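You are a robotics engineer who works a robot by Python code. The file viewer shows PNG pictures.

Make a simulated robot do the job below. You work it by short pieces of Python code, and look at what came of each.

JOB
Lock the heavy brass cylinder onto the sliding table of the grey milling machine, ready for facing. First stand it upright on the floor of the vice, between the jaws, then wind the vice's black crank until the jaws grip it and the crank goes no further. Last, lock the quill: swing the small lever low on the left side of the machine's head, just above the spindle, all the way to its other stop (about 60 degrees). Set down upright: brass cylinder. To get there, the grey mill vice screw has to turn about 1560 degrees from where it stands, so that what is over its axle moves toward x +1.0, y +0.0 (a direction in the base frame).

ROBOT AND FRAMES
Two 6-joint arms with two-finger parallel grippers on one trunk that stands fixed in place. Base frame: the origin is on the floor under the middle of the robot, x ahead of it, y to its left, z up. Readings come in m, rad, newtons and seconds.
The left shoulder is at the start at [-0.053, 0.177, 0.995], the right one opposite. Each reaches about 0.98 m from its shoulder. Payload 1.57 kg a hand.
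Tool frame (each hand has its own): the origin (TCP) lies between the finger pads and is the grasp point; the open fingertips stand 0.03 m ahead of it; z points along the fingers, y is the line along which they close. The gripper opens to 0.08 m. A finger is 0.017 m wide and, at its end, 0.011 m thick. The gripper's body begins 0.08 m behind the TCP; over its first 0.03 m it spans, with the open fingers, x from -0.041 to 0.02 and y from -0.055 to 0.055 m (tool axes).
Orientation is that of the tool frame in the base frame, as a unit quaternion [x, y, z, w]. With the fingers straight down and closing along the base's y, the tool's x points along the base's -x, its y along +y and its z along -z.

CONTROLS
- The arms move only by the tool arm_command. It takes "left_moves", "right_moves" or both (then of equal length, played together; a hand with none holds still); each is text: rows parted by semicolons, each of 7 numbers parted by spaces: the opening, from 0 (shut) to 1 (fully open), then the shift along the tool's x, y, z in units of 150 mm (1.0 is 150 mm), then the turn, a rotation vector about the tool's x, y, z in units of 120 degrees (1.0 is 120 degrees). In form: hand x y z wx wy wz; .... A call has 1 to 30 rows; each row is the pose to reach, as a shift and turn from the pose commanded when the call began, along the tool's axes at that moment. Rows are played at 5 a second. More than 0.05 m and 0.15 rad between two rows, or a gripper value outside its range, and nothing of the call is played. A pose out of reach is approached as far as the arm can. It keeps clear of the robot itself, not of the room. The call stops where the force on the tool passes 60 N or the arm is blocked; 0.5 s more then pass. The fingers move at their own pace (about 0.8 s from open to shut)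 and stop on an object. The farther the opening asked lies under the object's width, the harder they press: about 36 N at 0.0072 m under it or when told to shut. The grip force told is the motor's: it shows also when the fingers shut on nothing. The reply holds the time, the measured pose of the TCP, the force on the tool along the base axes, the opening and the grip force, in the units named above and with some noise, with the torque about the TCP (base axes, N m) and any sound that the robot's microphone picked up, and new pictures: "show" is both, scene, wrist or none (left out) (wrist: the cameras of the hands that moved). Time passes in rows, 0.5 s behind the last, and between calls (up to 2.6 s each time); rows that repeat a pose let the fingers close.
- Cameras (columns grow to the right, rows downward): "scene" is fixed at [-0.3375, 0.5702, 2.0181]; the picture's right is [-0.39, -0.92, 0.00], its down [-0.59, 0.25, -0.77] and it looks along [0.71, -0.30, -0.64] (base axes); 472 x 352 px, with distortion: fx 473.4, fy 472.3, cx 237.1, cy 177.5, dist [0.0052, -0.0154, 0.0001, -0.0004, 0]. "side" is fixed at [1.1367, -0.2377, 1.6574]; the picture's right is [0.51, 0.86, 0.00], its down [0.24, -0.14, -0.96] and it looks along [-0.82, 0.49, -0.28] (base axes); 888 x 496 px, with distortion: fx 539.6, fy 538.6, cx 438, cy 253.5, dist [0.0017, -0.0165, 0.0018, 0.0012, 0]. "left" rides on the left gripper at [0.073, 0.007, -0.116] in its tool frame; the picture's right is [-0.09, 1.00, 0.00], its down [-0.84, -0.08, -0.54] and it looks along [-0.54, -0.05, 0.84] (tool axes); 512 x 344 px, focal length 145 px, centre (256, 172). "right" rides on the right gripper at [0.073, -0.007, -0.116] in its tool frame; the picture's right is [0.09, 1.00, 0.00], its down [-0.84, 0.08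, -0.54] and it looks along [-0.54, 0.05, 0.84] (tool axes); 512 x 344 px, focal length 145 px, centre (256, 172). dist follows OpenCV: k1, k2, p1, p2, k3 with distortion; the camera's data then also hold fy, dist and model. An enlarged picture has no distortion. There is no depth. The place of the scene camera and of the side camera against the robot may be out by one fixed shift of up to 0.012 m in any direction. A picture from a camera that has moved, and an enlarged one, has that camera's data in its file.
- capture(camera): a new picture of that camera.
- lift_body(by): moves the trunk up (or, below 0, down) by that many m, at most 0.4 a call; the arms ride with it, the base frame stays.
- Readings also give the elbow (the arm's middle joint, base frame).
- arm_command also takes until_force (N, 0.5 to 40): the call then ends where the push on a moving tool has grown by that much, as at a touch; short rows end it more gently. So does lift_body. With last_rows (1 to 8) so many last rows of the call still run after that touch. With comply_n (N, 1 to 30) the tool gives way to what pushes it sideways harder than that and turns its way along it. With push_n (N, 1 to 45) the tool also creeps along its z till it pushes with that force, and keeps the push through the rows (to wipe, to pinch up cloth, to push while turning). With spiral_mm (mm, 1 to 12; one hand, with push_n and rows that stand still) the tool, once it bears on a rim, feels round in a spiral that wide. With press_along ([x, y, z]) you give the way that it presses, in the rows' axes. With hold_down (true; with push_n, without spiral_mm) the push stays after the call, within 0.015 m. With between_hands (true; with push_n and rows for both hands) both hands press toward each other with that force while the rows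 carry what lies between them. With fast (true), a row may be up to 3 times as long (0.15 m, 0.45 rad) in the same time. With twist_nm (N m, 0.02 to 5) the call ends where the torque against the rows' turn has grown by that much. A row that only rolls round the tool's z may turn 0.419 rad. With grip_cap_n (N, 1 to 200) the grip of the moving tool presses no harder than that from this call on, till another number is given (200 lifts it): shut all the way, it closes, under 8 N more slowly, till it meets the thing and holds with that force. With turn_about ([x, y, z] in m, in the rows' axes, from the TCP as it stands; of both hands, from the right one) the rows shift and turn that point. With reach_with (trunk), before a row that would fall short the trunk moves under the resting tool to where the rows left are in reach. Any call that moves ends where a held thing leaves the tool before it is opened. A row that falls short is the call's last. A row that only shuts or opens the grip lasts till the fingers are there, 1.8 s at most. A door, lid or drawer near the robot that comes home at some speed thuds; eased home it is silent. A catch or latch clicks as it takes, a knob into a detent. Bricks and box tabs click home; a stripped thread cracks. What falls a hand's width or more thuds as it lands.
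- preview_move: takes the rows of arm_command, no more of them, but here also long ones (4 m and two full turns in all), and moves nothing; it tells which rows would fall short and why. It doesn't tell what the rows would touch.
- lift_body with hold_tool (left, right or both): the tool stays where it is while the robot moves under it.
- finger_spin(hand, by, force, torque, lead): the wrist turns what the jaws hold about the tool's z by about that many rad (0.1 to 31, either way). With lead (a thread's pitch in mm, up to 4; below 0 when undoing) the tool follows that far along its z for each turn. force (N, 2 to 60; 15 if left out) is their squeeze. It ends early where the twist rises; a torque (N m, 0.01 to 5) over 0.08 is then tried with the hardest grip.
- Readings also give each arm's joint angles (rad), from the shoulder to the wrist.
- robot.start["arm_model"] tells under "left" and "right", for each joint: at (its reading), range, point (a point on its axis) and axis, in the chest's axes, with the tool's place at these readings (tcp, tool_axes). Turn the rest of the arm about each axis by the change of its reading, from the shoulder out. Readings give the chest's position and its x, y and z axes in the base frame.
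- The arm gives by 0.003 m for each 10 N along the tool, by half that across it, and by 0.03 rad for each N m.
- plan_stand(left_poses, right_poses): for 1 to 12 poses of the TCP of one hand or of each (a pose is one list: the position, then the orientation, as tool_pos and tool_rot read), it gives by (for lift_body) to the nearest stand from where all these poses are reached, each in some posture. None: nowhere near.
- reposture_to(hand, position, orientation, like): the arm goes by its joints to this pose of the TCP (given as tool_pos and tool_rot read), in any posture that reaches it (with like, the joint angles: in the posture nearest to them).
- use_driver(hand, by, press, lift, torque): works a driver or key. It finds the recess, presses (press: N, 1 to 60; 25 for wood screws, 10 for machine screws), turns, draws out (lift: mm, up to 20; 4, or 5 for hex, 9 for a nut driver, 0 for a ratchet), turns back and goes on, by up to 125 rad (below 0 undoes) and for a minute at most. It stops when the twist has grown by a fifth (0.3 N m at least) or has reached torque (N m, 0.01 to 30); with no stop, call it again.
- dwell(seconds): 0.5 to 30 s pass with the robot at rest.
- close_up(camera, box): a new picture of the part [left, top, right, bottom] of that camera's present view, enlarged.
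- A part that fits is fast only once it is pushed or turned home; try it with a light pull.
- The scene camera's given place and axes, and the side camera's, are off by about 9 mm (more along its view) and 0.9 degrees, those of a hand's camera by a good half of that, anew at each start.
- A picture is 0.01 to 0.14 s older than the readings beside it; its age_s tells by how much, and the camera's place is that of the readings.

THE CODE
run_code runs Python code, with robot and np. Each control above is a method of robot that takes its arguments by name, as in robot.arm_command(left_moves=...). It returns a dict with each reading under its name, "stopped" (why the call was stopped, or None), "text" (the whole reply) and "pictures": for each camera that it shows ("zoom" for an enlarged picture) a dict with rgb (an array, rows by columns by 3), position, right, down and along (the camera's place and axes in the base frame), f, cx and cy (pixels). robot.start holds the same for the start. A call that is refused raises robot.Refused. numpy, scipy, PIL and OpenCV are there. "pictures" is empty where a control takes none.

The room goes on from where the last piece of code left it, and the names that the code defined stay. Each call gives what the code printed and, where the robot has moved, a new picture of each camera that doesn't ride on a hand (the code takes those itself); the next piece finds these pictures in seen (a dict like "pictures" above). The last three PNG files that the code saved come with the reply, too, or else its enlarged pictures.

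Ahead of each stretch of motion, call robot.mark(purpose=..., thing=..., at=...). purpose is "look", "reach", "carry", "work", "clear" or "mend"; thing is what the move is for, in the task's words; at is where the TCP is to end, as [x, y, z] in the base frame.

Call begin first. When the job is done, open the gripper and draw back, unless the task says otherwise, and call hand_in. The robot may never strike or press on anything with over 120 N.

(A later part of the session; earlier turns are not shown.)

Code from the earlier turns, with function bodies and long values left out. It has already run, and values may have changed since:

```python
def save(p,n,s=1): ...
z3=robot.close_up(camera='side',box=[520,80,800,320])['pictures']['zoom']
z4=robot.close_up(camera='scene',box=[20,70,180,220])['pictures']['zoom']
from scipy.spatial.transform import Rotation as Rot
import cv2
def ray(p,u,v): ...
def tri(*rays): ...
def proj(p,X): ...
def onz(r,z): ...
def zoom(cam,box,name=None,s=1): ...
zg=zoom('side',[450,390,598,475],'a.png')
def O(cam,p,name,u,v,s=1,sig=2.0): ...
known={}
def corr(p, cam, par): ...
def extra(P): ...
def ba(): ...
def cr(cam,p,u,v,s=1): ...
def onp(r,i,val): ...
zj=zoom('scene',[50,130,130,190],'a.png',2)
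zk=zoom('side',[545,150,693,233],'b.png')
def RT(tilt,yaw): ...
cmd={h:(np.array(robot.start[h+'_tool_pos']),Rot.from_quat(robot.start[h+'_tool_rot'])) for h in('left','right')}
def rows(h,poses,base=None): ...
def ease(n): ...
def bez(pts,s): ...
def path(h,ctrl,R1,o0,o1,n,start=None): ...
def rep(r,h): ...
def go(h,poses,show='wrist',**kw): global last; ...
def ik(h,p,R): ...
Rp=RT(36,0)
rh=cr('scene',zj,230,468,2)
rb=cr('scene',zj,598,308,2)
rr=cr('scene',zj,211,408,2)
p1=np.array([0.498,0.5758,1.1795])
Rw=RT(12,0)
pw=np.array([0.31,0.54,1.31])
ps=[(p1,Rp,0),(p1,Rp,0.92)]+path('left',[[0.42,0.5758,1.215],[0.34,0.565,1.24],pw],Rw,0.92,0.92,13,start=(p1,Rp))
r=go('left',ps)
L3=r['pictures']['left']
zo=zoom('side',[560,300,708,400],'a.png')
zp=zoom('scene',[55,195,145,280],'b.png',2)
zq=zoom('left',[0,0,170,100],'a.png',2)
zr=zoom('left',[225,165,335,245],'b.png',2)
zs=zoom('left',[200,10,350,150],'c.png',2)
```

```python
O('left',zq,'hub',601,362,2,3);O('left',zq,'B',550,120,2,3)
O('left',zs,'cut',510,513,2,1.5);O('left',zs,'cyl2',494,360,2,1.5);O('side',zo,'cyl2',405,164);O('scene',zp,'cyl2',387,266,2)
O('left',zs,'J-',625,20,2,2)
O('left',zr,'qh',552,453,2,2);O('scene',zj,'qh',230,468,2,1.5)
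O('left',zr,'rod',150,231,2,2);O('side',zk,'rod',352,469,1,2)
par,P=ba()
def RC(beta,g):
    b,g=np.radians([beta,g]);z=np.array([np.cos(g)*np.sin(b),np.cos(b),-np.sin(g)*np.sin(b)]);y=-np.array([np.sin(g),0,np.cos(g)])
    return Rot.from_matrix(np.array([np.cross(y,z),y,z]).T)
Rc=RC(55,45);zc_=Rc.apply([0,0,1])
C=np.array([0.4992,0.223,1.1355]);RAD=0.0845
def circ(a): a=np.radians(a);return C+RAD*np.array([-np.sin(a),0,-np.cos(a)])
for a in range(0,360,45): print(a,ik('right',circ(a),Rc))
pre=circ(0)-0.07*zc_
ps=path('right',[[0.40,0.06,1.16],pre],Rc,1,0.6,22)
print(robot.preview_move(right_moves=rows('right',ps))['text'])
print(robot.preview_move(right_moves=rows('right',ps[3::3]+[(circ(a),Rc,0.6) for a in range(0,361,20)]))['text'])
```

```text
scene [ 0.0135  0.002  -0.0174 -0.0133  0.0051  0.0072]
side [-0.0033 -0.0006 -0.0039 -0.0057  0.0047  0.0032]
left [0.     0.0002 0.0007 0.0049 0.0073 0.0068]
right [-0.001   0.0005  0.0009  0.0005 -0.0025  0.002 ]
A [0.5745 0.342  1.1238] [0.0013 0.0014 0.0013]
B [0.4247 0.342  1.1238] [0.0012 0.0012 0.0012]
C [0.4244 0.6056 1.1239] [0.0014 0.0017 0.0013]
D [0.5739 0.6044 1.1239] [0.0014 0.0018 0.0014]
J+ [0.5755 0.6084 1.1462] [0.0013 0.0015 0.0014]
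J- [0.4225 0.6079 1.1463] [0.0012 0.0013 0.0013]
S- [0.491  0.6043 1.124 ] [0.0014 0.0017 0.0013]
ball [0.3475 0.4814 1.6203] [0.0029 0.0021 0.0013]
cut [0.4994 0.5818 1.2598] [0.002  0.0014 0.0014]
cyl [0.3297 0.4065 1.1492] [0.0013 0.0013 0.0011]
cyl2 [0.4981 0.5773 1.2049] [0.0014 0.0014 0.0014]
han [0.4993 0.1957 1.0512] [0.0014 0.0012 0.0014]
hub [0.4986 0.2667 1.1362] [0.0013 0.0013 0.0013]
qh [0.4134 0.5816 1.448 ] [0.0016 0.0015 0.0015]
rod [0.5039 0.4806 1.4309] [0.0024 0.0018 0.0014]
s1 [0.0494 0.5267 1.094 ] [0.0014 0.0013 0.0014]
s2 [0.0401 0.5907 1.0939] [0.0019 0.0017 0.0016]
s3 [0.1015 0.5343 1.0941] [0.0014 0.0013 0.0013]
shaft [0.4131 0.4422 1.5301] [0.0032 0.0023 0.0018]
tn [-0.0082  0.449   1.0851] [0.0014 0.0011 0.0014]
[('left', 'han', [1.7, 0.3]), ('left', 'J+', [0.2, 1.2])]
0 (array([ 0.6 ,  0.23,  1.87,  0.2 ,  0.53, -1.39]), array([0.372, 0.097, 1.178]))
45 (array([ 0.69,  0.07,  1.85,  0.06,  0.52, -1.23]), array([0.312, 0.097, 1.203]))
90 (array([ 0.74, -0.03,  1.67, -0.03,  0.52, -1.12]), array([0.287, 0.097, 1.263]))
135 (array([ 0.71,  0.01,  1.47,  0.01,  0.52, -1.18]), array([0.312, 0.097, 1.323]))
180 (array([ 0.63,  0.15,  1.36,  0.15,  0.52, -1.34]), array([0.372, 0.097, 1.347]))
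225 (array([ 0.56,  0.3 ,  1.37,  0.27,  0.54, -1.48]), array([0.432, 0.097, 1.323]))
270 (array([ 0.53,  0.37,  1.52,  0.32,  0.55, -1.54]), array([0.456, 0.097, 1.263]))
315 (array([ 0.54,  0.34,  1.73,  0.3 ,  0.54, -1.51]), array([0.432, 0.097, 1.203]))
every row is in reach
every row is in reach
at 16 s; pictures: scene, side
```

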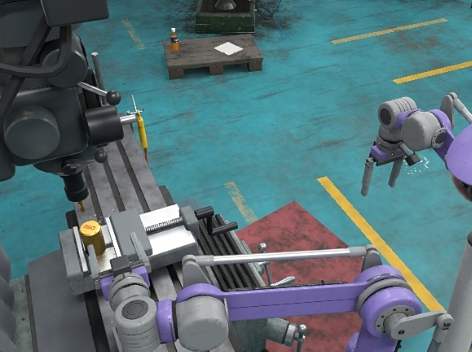

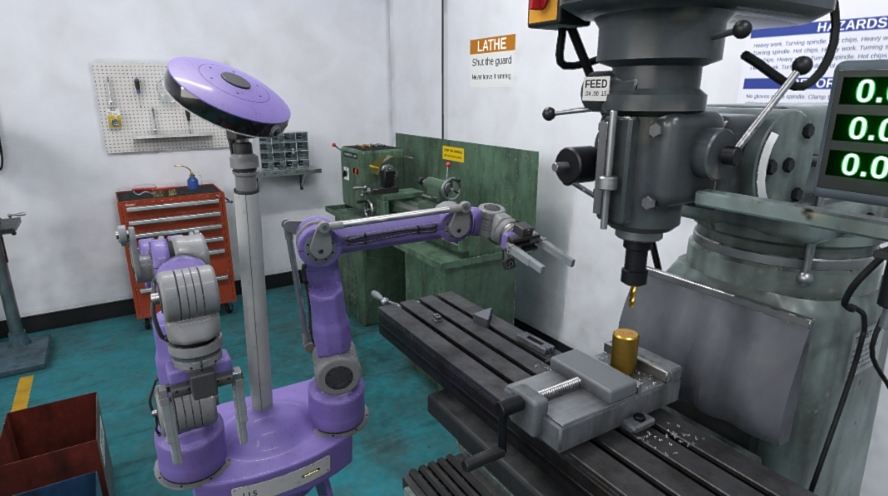

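```python
C=np.array([0.499,0.228,1.136]);RAD=0.085
pre=circ(0)-0.065*zc_
ps=path('right',[[0.39,0.07,1.17],pre],Rc,1,0.6,22)
robot.mark(purpose='reach',thing="vice's black crank",at=circ(0).tolist())
r=go('right',ps)
R1=r['pictures']['right'];save(R1,'r.png',2)
zt=zoom('right',[150,100,362,290],'a.png',2)
zu=zoom('side',[400,380,560,485],'b.png')
```

```text
t 21.3 stopped None pos [0.4601, 0.1907, 1.0884] rot [0.706, -0.54, 0.059, -0.453] F [0.1, 0.1, 0.1] T [-0.01, 0.0, -0.01] w 0.0482 g 0.1 q [-0.6, 0.052, 0.0, 1.794, 0.213, 0.529, -1.407] []
at 21 s; pictures: scene, side, r.png, a.png, b.png
```

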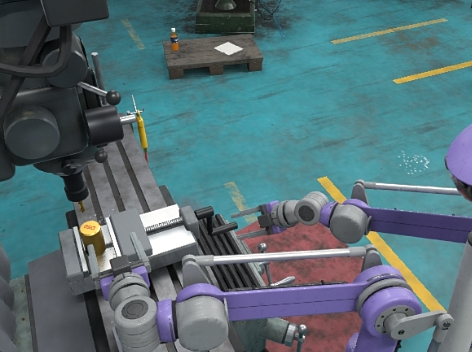

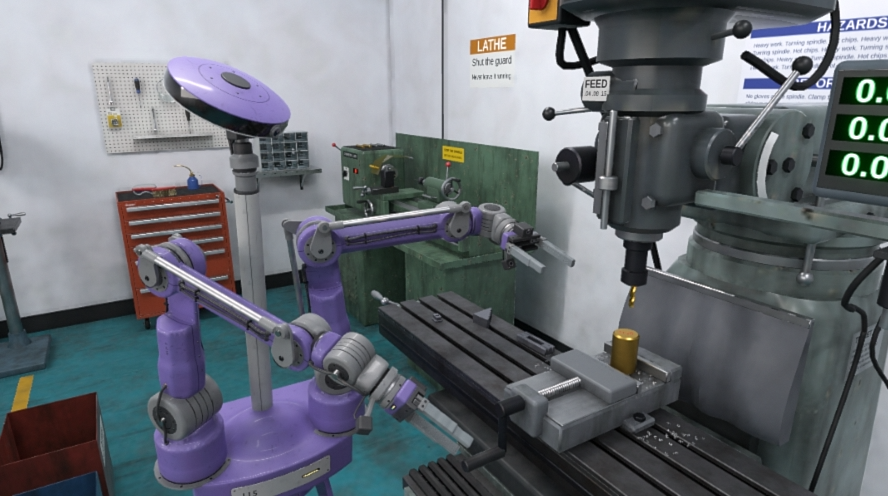

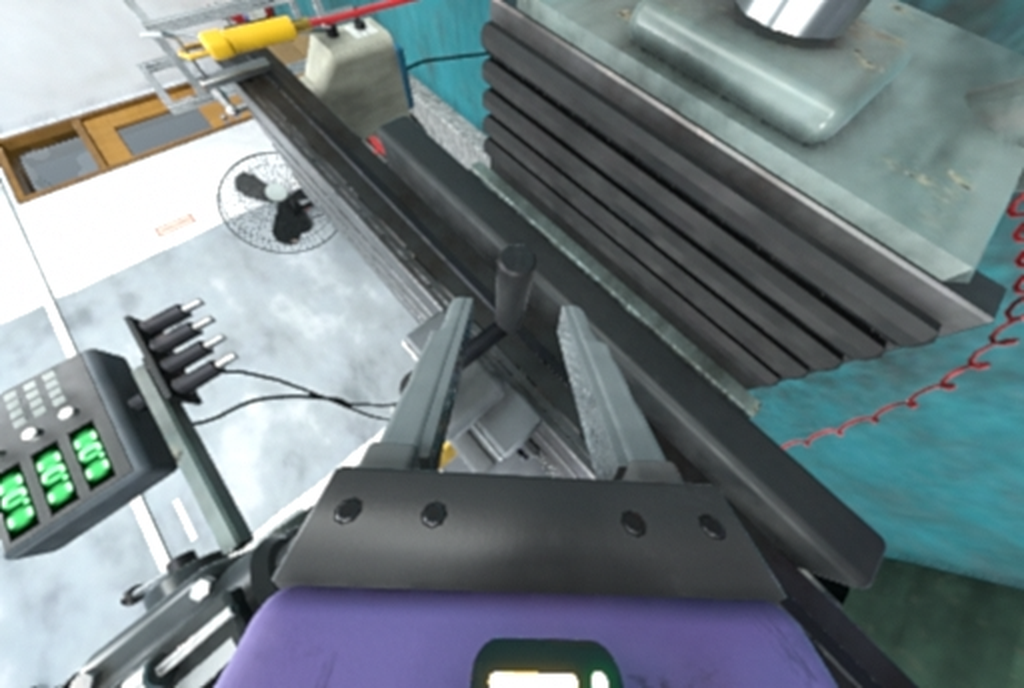

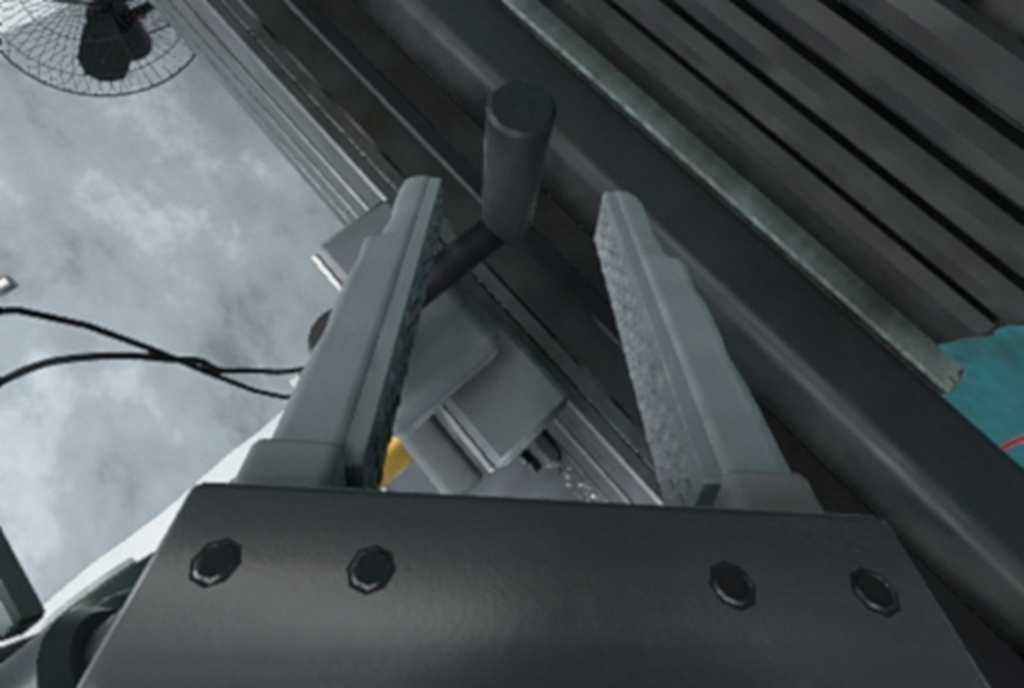

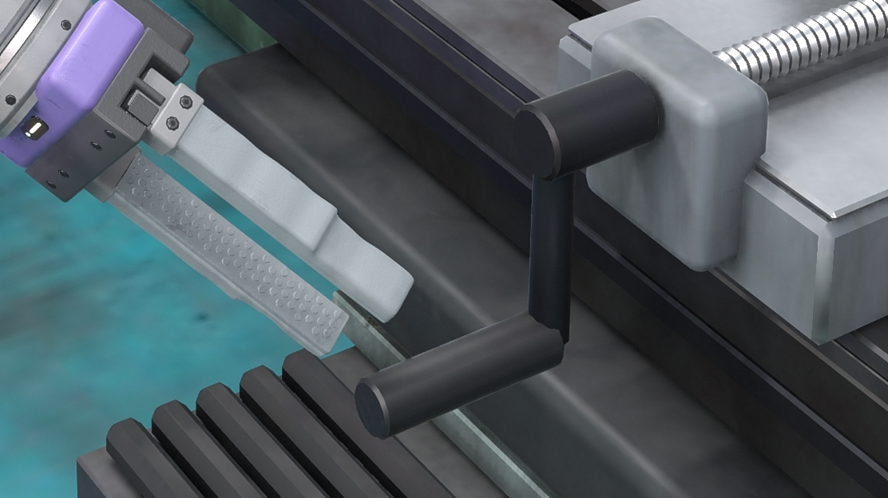

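```python
Rm=Rot.from_quat(r['right_tool_rot']);pm=np.array(r['right_tool_pos'])
for sx in(1,-1):
  for sy in (1,-1):
    X=pm+Rm.apply([sx*.0085,sy*.0241,.03]);known['R%d%d'%(sx,sy)]=X
    print(sx,sy,(proj(corr(zt,'right',par),X)+.5)*2-.5,proj(corr(zu,'side',par),X))
for n in('han','hub'): print(n,(proj(corr(zt,'right',par),P[n])+.5)*2-.5)
O('right',zt,'han',520,107,2,1.0)
O('right',zt,'R11',603,194,2,1.5);O('right',zt,'R1-1',442,178,2,1.5)
O('side',zu,'R11',324,351,1,2.5);O('side',zu,'R-11',349,316,1,2.5)
par,P=ba()
```

```text
1 1 [600.7247 183.1864] [327.2281 351.0088]
1 -1 [438.0088 169.4403] [381.0066 322.233 ]
-1 1 [591.0642 232.8512] [348.387  312.6576]
-1 -1 [437.3349 220.5173] [402.4107 282.6449]
han [519.8303  96.4812]
hub [339.4026 335.6293]
scene [ 0.0141  0.0023 -0.018  -0.0129  0.0046  0.0076]
side [-0.0032 -0.0017 -0.0039 -0.0065  0.0046  0.0024]
left [0.     0.0003 0.0006 0.0041 0.0077 0.0071]
right [-0.0019 -0.002  -0.0004  0.0003 -0.0024  0.006 ]
A [0.5744 0.3423 1.1243] [0.0011 0.0012 0.001 ]
B [0.4247 0.3422 1.1242] [0.0011 0.0011 0.0009]
C [0.4244 0.6058 1.1244] [0.0013 0.0015 0.001 ]
D [0.5738 0.6048 1.1244] [0.0012 0.0016 0.0011]
J+ [0.5754 0.6087 1.1468] [0.0011 0.0013 0.0011]
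J- [0.4224 0.6081 1.1468] [0.001  0.0011 0.001 ]
S- [0.4909 0.6047 1.1244] [0.0013 0.0016 0.001 ]
ball [0.3472 0.4814 1.6207] [0.0027 0.002  0.0012]
cut [0.4992 0.582  1.2602] [0.0019 0.0013 0.0012]
cyl [0.3296 0.4066 1.1495] [0.0012 0.0011 0.0009]
cyl2 [0.498  0.5775 1.2054] [0.0012 0.0012 0.0011]
han [0.4995 0.1959 1.0517] [0.0007 0.0008 0.0007]
hub [0.4985 0.2671 1.1366] [0.0011 0.0011 0.001 ]
qh [0.4132 0.5817 1.4485] [0.0014 0.0013 0.0013]
rod [0.5037 0.4807 1.4314] [0.0021 0.0017 0.0012]
s1 [0.0496 0.5268 1.0942] [0.0012 0.0011 0.0013]
s2 [0.0403 0.5907 1.0942] [0.0018 0.0016 0.0016]
s3 [0.1017 0.5343 1.0944] [0.0013 0.0012 0.0012]
shaft [0.4127 0.4422 1.5305] [0.003  0.0022 0.0016]
tn [-0.008   0.449   1.0852] [0.0012 0.0011 0.0013]
[('left', 'han', [1.7, 0.3]), ('left', 'J+', [0.3, 1.2])]
at 21 s; pictures: none, as the robot has not moved
```

```python
C=np.array([0.4994,0.228,1.1366]);RAD=0.085
ps=path('right',[circ(0)],Rc,0.6,0.45,6)+[(circ(0),Rc,0)]
r=go('right',ps,grip_cap_n=12)
zt2=zoom('right',[150,100,362,290],'a.png',2)
zu2=zoom('side',[400,380,560,485],'b.png')
```

```text
t 24.1 stopped None pos [0.4987, 0.2273, 1.0512] rot [0.704, -0.541, 0.061, -0.456] F [3.1, -0.7, 4.0] T [-0.07, 0.05, 0.05] w 0.0203 g 11.6 q [-0.613, 0.234, 0.0, 1.869, 0.192, 0.524, -1.384] []
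at 24 s; pictures: scene, side, a.png, b.png
```

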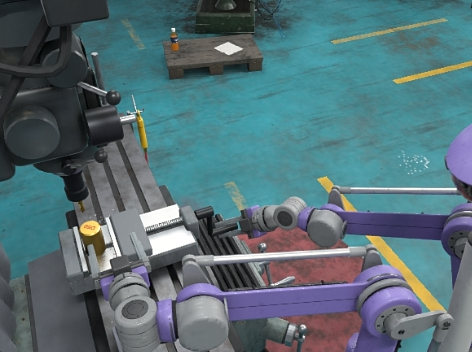

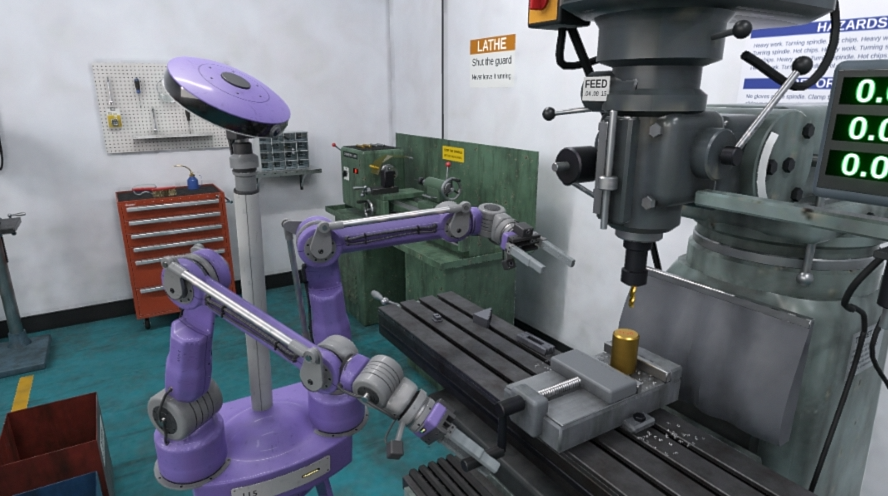

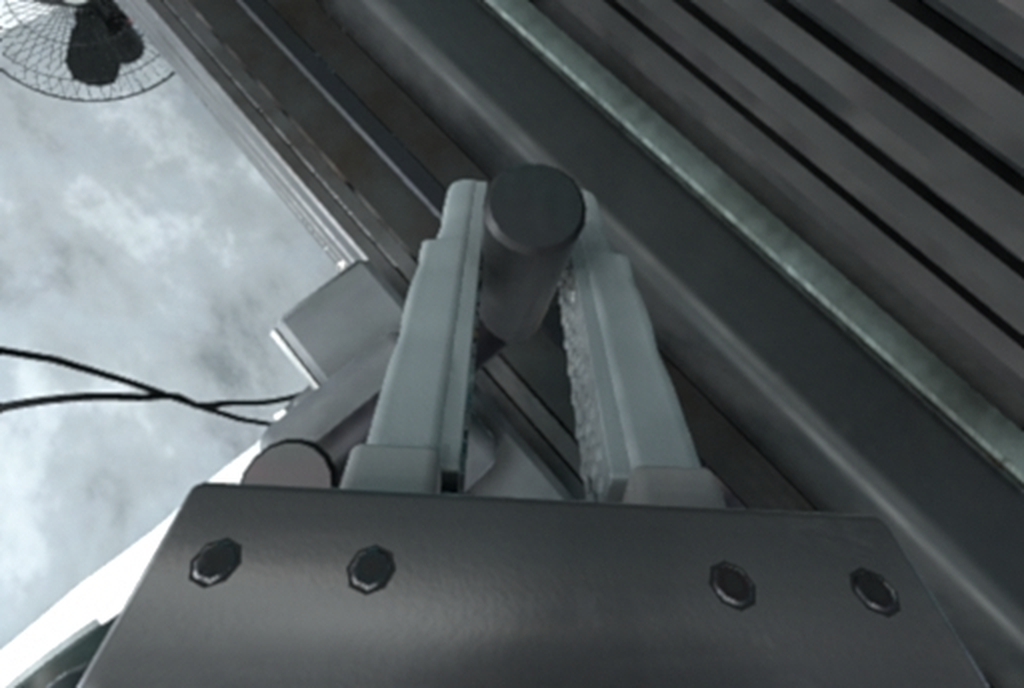

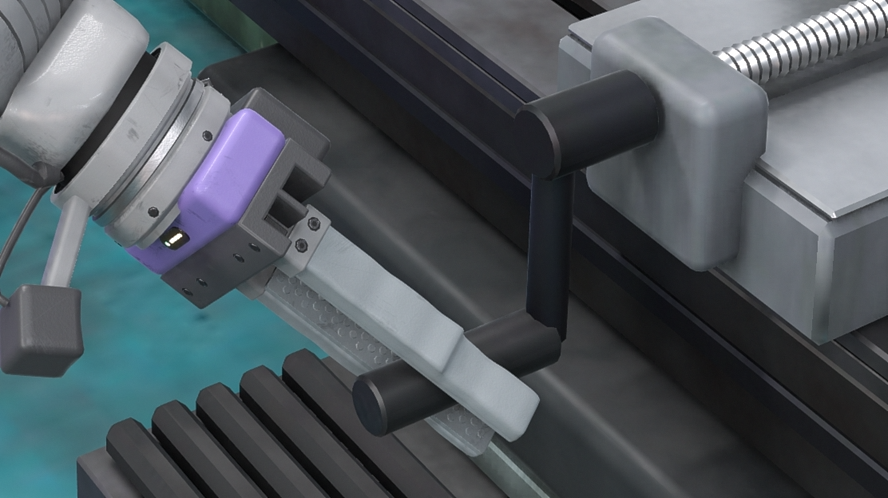

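```python
def angs(a0,a1,vmax):
    ramp=[0.35,0.7]
    n=max(1,int(np.ceil((a1-a0)/vmax-2*sum(ramp))))
    w=np.array(ramp+[1]*n+ramp[::-1]);return a0+(a1-a0)*np.cumsum(w)/w.sum()
def frep(r):
    p=np.array(r['right_tool_pos'])-C;a=np.arctan2(-p[0],-p[2]);F=np.array(r['right_contact_force'])
    print('ang %.1f rad %.4f Frad %.1f Ftan %.1f'%(np.degrees(a)%360,np.hypot(p[0],p[2]),F@[-np.sin(a),0,-np.cos(a)],F@[-np.cos(a),0,np.sin(a)]))
robot.mark(purpose='work',thing="vice's black crank",at=circ(1560).tolist())
r=go('right',[(circ(a),Rc,0) for a in angs(0,135,12)]);frep(r)
zt3=zoom('right',[150,100,362,290],'a.png',2)
zu3=zoom('side',[400,340,600,485],'b.png')
```

```text
t 27.5 stopped None pos [0.4367, 0.2281, 1.201] rot [0.705, -0.543, 0.059, -0.452] F [-5.9, 2.3, 5.2] T [-0.03, -0.01, -0.01] w 0.0202 g 10.1 q [-0.726, 0.016, 0.0, 1.452, -0.007, 0.52, -1.15] []
ang 135.8 rad 0.0899 Frad 7.8 Ftan -0.6
at 28 s; pictures: scene, side, a.png, b.png
```

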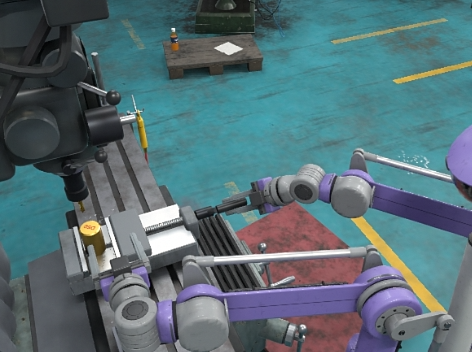

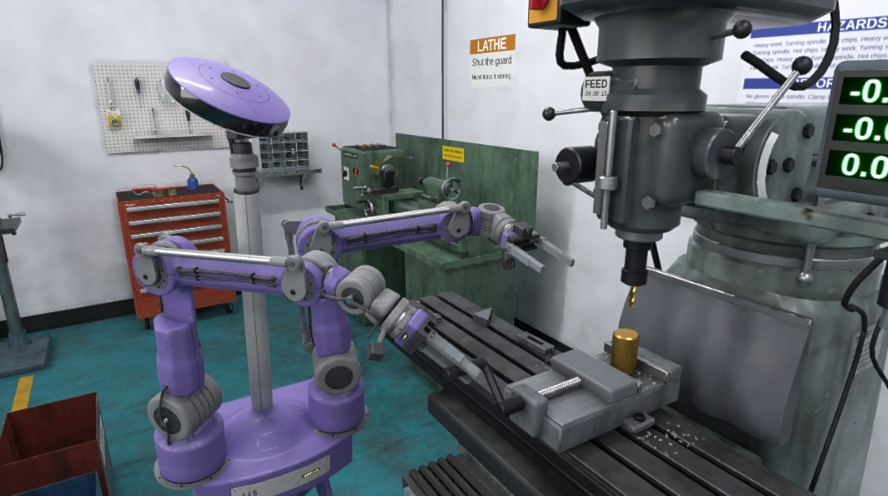

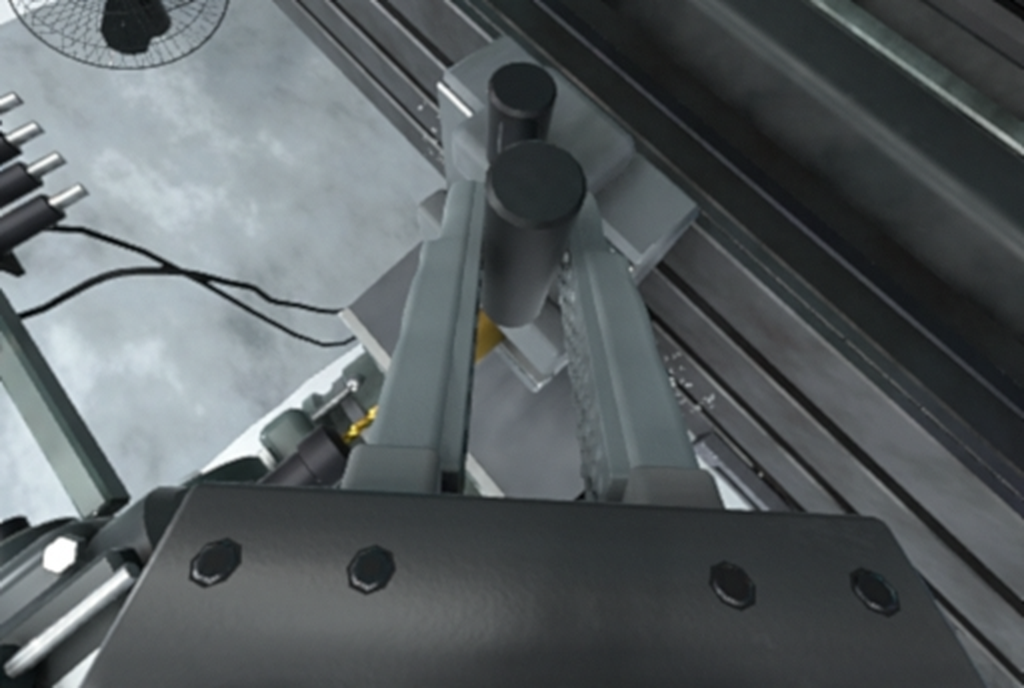

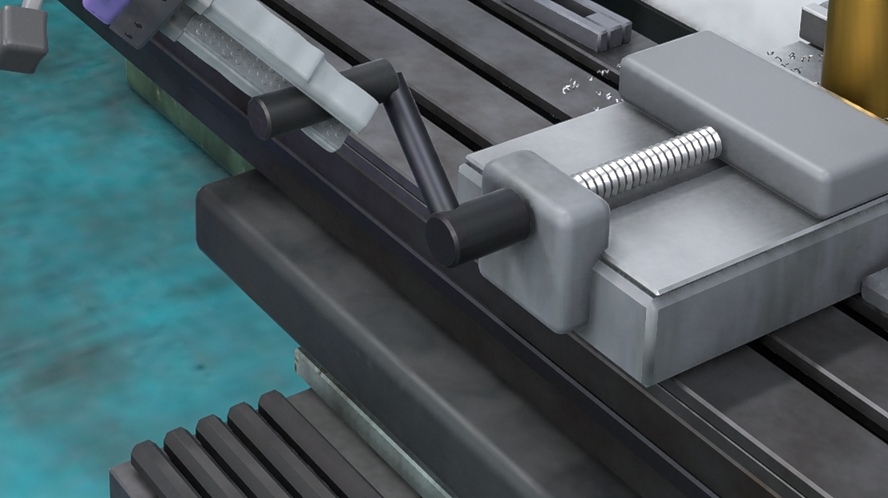

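```python
zoom('side',[800,60,888,200],'a.png')
zg2=zoom('side',[450,390,598,475],'b.png')
zo2=zoom('side',[560,300,708,400],'c.png')
def shift(a,b,box):
    x0,y0,x1,y1=box;g=lambda p:cv2.cvtColor(np.asarray(p['rgb']).astype('uint8'),cv2.COLOR_RGB2GRAY)[y0:y1,x0:x1].astype('float32')
    return cv2.phaseCorrelate(g(a),g(b),cv2.createHanningWindow((x1-x0,y1-y0),cv2.CV_32F))
print(shift(zg,zg2,(560,130,880,400)),shift(zo,zo2,(520,260,720,460)),shift(zo,zo2,(10,220,220,380)))
print(onp(cr('right',zt2,538,207,2),1,0.196),onp(cr('right',zt3,536,182,2),1,0.196),onp(cr('right',zt3,522,89,2),1,0.267),onp(cr('side',zu3,260,119),1,0.196))
```

```text
((-0.04478882203332546, -0.006063256499061254), 0.8669713396496243) ((0.02237961448518888, -0.0027330051541412104), 0.9520434930801391) ((0.06858354392468868, 0.19495252299888932), 0.5281472446741882)
[0.4979 0.196  1.0512] [0.4403 0.196  1.1974] [0.4998 0.267  1.1378] [0.4415 0.196  1.1976]
at 28 s; pictures: a.png, b.png, c.png
```

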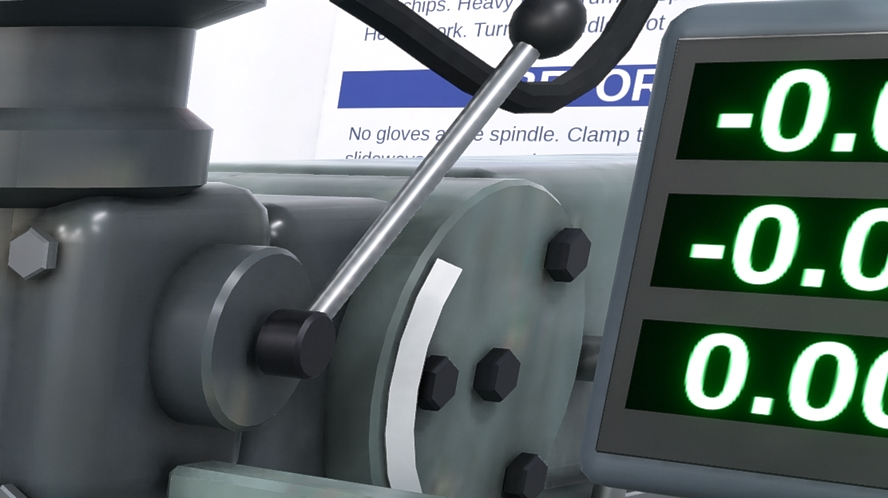

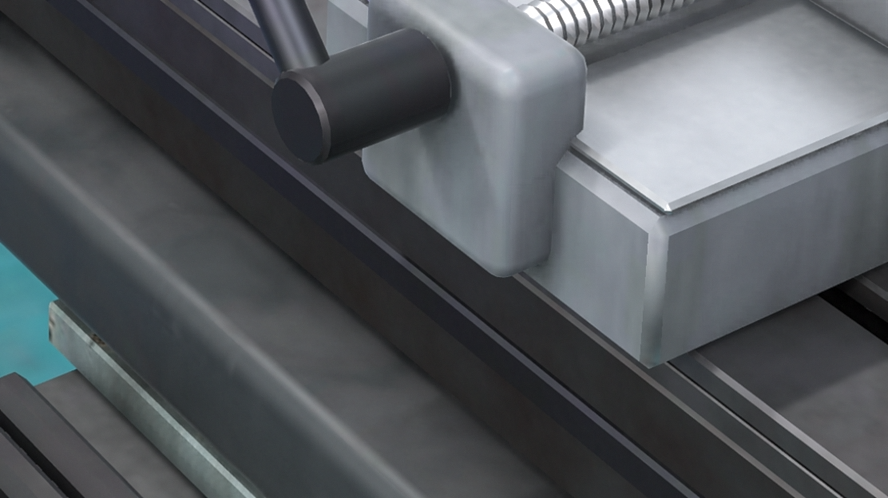

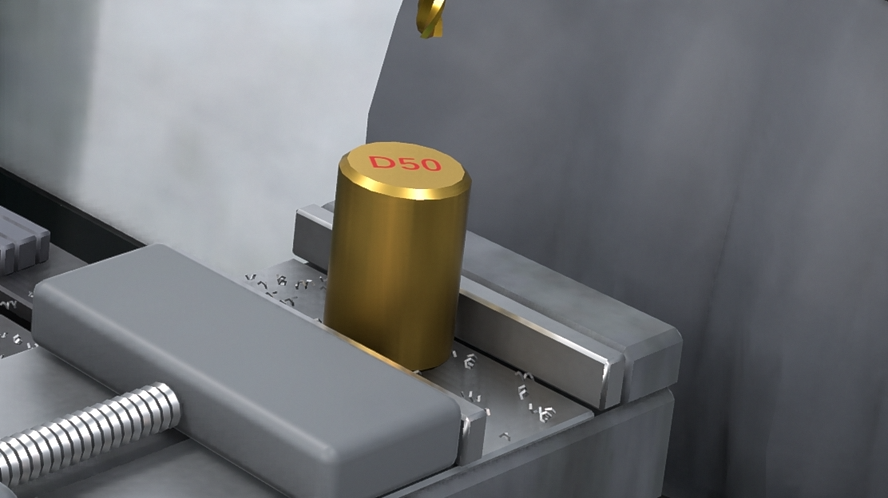

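```python
A=angs(135,495,16);print(len(A))
r=go('right',[(circ(a),Rc,0) for a in A]);frep(r)
zt3=zoom('right',[150,100,362,290],'a.png',2)
zu3=zoom('side',[400,320,700,485],'b.png')
```

```text
25
t 33.2 stopped None pos [0.437, 0.2281, 1.1981] rot [0.704, -0.543, 0.061, -0.454] F [-2.5, -1.6, 2.8] T [0.02, -0.05, -0.03] w 0.0204 g 10.3 q [-0.726, 0.016, 0.0, 1.463, -0.007, 0.518, -1.15] []
ang 134.6 rad 0.0876 Frad 3.7 Ftan 0.2
at 33 s; pictures: scene, side, a.png, b.png
```

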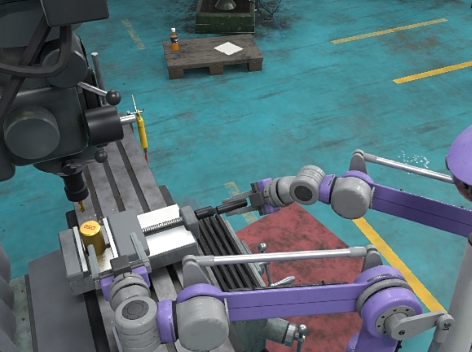

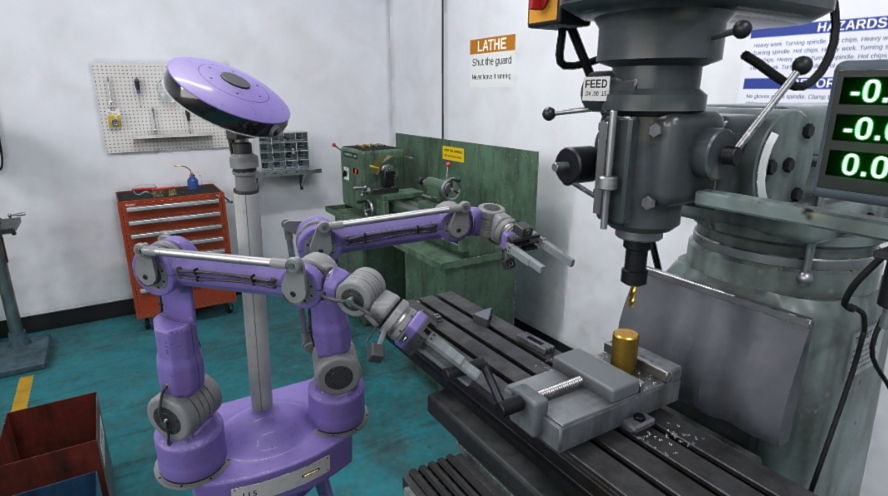

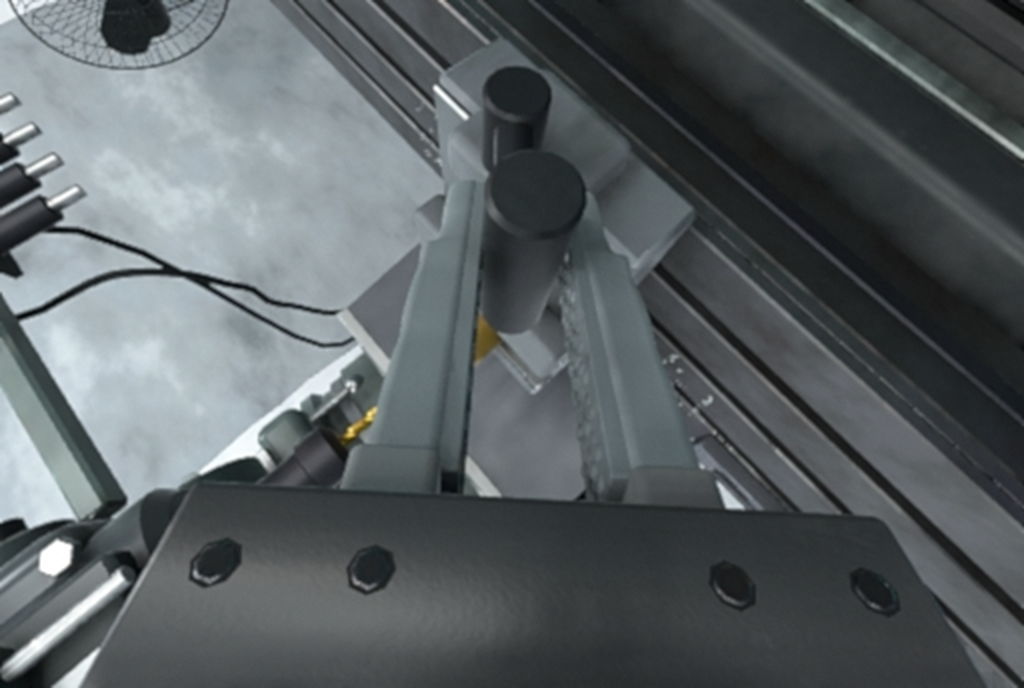

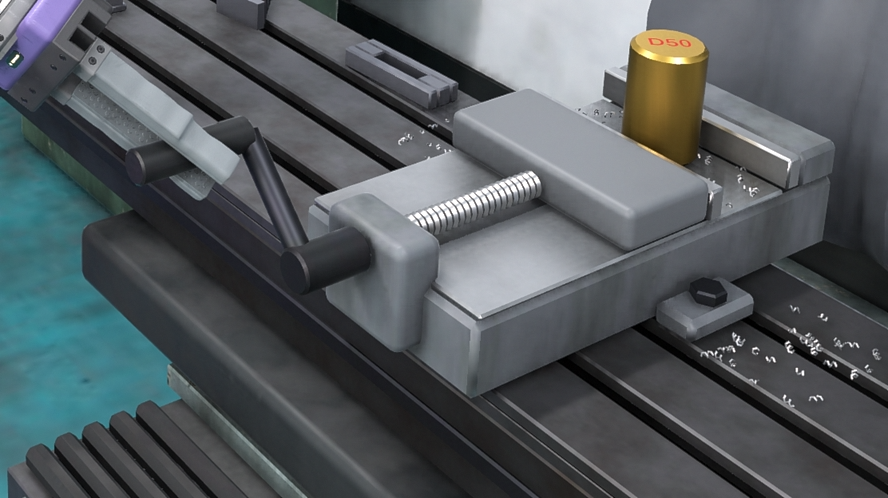

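```python
for a0,a1 in [(495,915),(915,1395)]:
    A=angs(a0,a1,17.2);print(len(A))
    r=go('right',[(circ(a),Rc,0) for a in A],show='none');frep(r)
    if r['stopped'] or np.linalg.norm(r['right_contact_force'])>20 or r['right_width']<0.017: break
zt3=zoom('right',[150,100,362,290],'a.png',2)
zp3=zoom('scene',[55,195,145,280],'b.png',2)
zs3=zoom('left',[225,0,325,95],'c.png',2)
```

```text
27
t 39.3 stopped None pos [0.5187, 0.2294, 1.2189] rot [0.704, -0.543, 0.062, -0.454] F [-4.3, -0.2, -2.3] T [0.03, 0.12, -0.04] w 0.0215 g 11.1 q [-0.62, 0.218, 0.0, 1.332, 0.171, 0.527, -1.36] []
ang 193.2 rad 0.0845 Frad -3.2 Ftan -3.7
30
t 46.0 stopped None pos [0.5622, 0.2273, 1.0732] rot [0.704, -0.542, 0.061, -0.454] F [6.1, 0.1, -3.1] T [-0.04, 0.03, 0.05] w 0.0202 g 11.5 q [-0.55, 0.354, 0.0, 1.726, 0.29, 0.539, -1.497] []
ang 315.3 rad 0.0892 Frad 6.5 Ftan -2.2
at 46 s; pictures: scene, side, a.png, b.png, c.png
```

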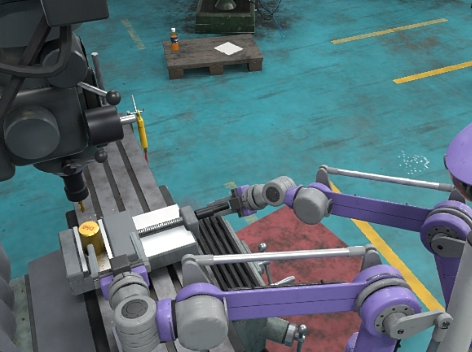

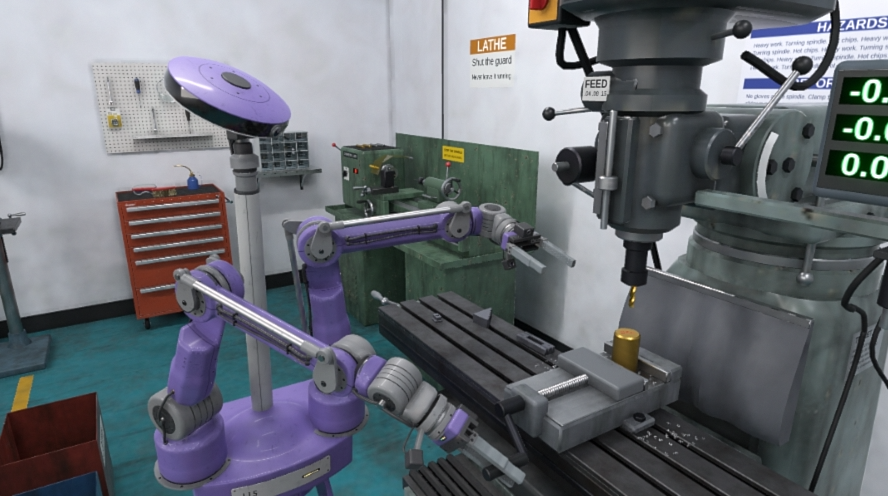

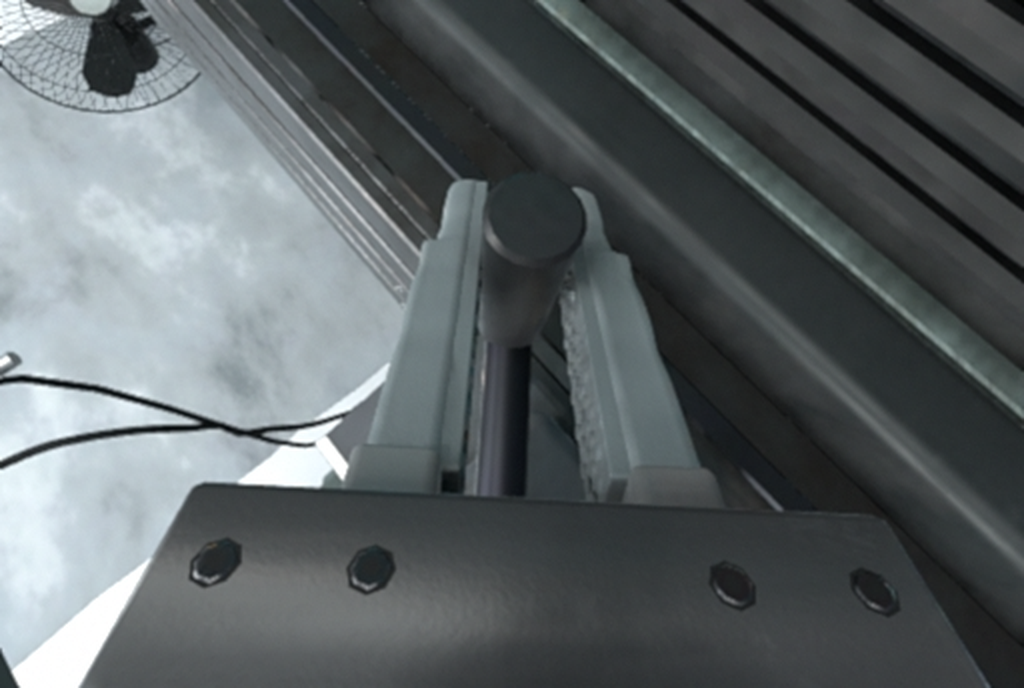

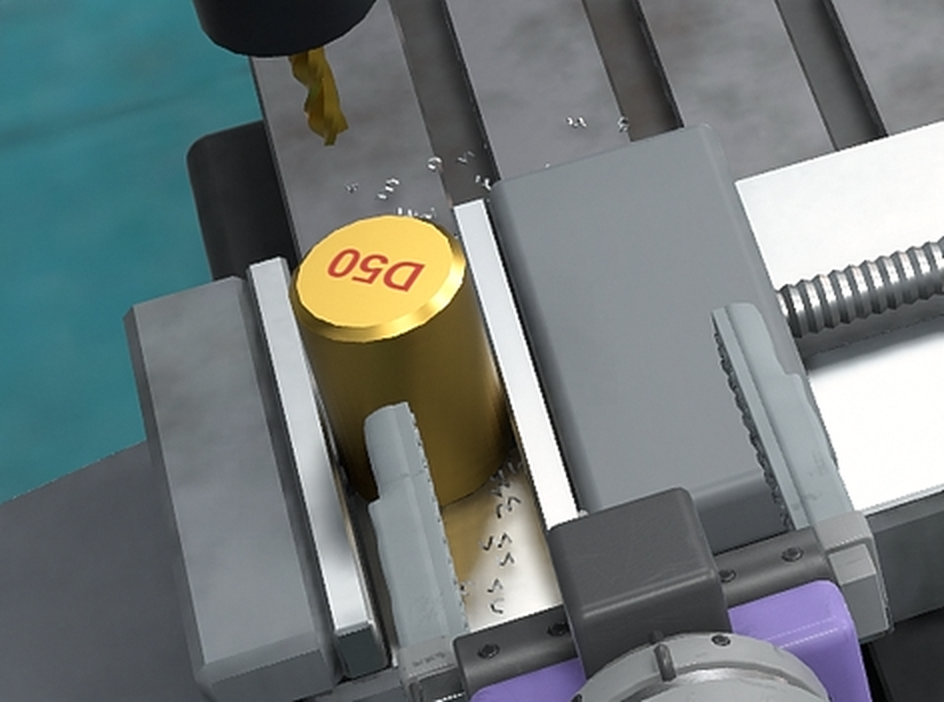

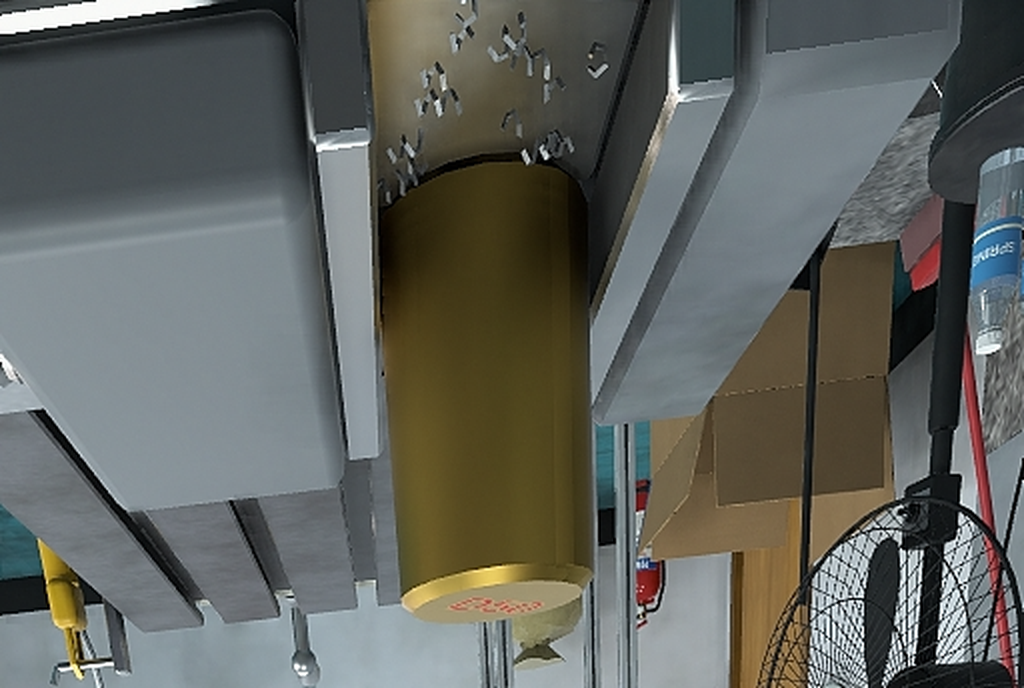

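```python
r=go('right',[(circ(a),Rc,0) for a in angs(1395,1525,14)],show='none');frep(r)
if not r['stopped'] and np.linalg.norm(r['right_contact_force'])<16:
    r=go('right',[(circ(a),Rc,0) for a in np.arange(1528,1616,3)],show='none',until_force=30,grip_cap_n=25);frep(r)
    print(r['text'])
zt3=zoom('right',[150,100,362,290],'a.png',2)
zp4=zoom('scene',[55,195,145,280],'b.png',2)
zu4=zoom('side',[420,340,570,440],'c.png')
```

```text
t 49.2 stopped None pos [0.4081, 0.2281, 1.1297] rot [0.705, -0.545, 0.058, -0.45] F [-14.5, 1.0, -7.7] T [-0.04, 0.21, 0.02] w 0.0216 g 9.5 q [-0.756, -0.023, 0.0, 1.684, -0.056, 0.529, -1.093] []
ang 85.7 rad 0.0916 Frad 15.0 Ftan -6.6
at 49 s; pictures: scene, side, a.png, b.png, c.png
```

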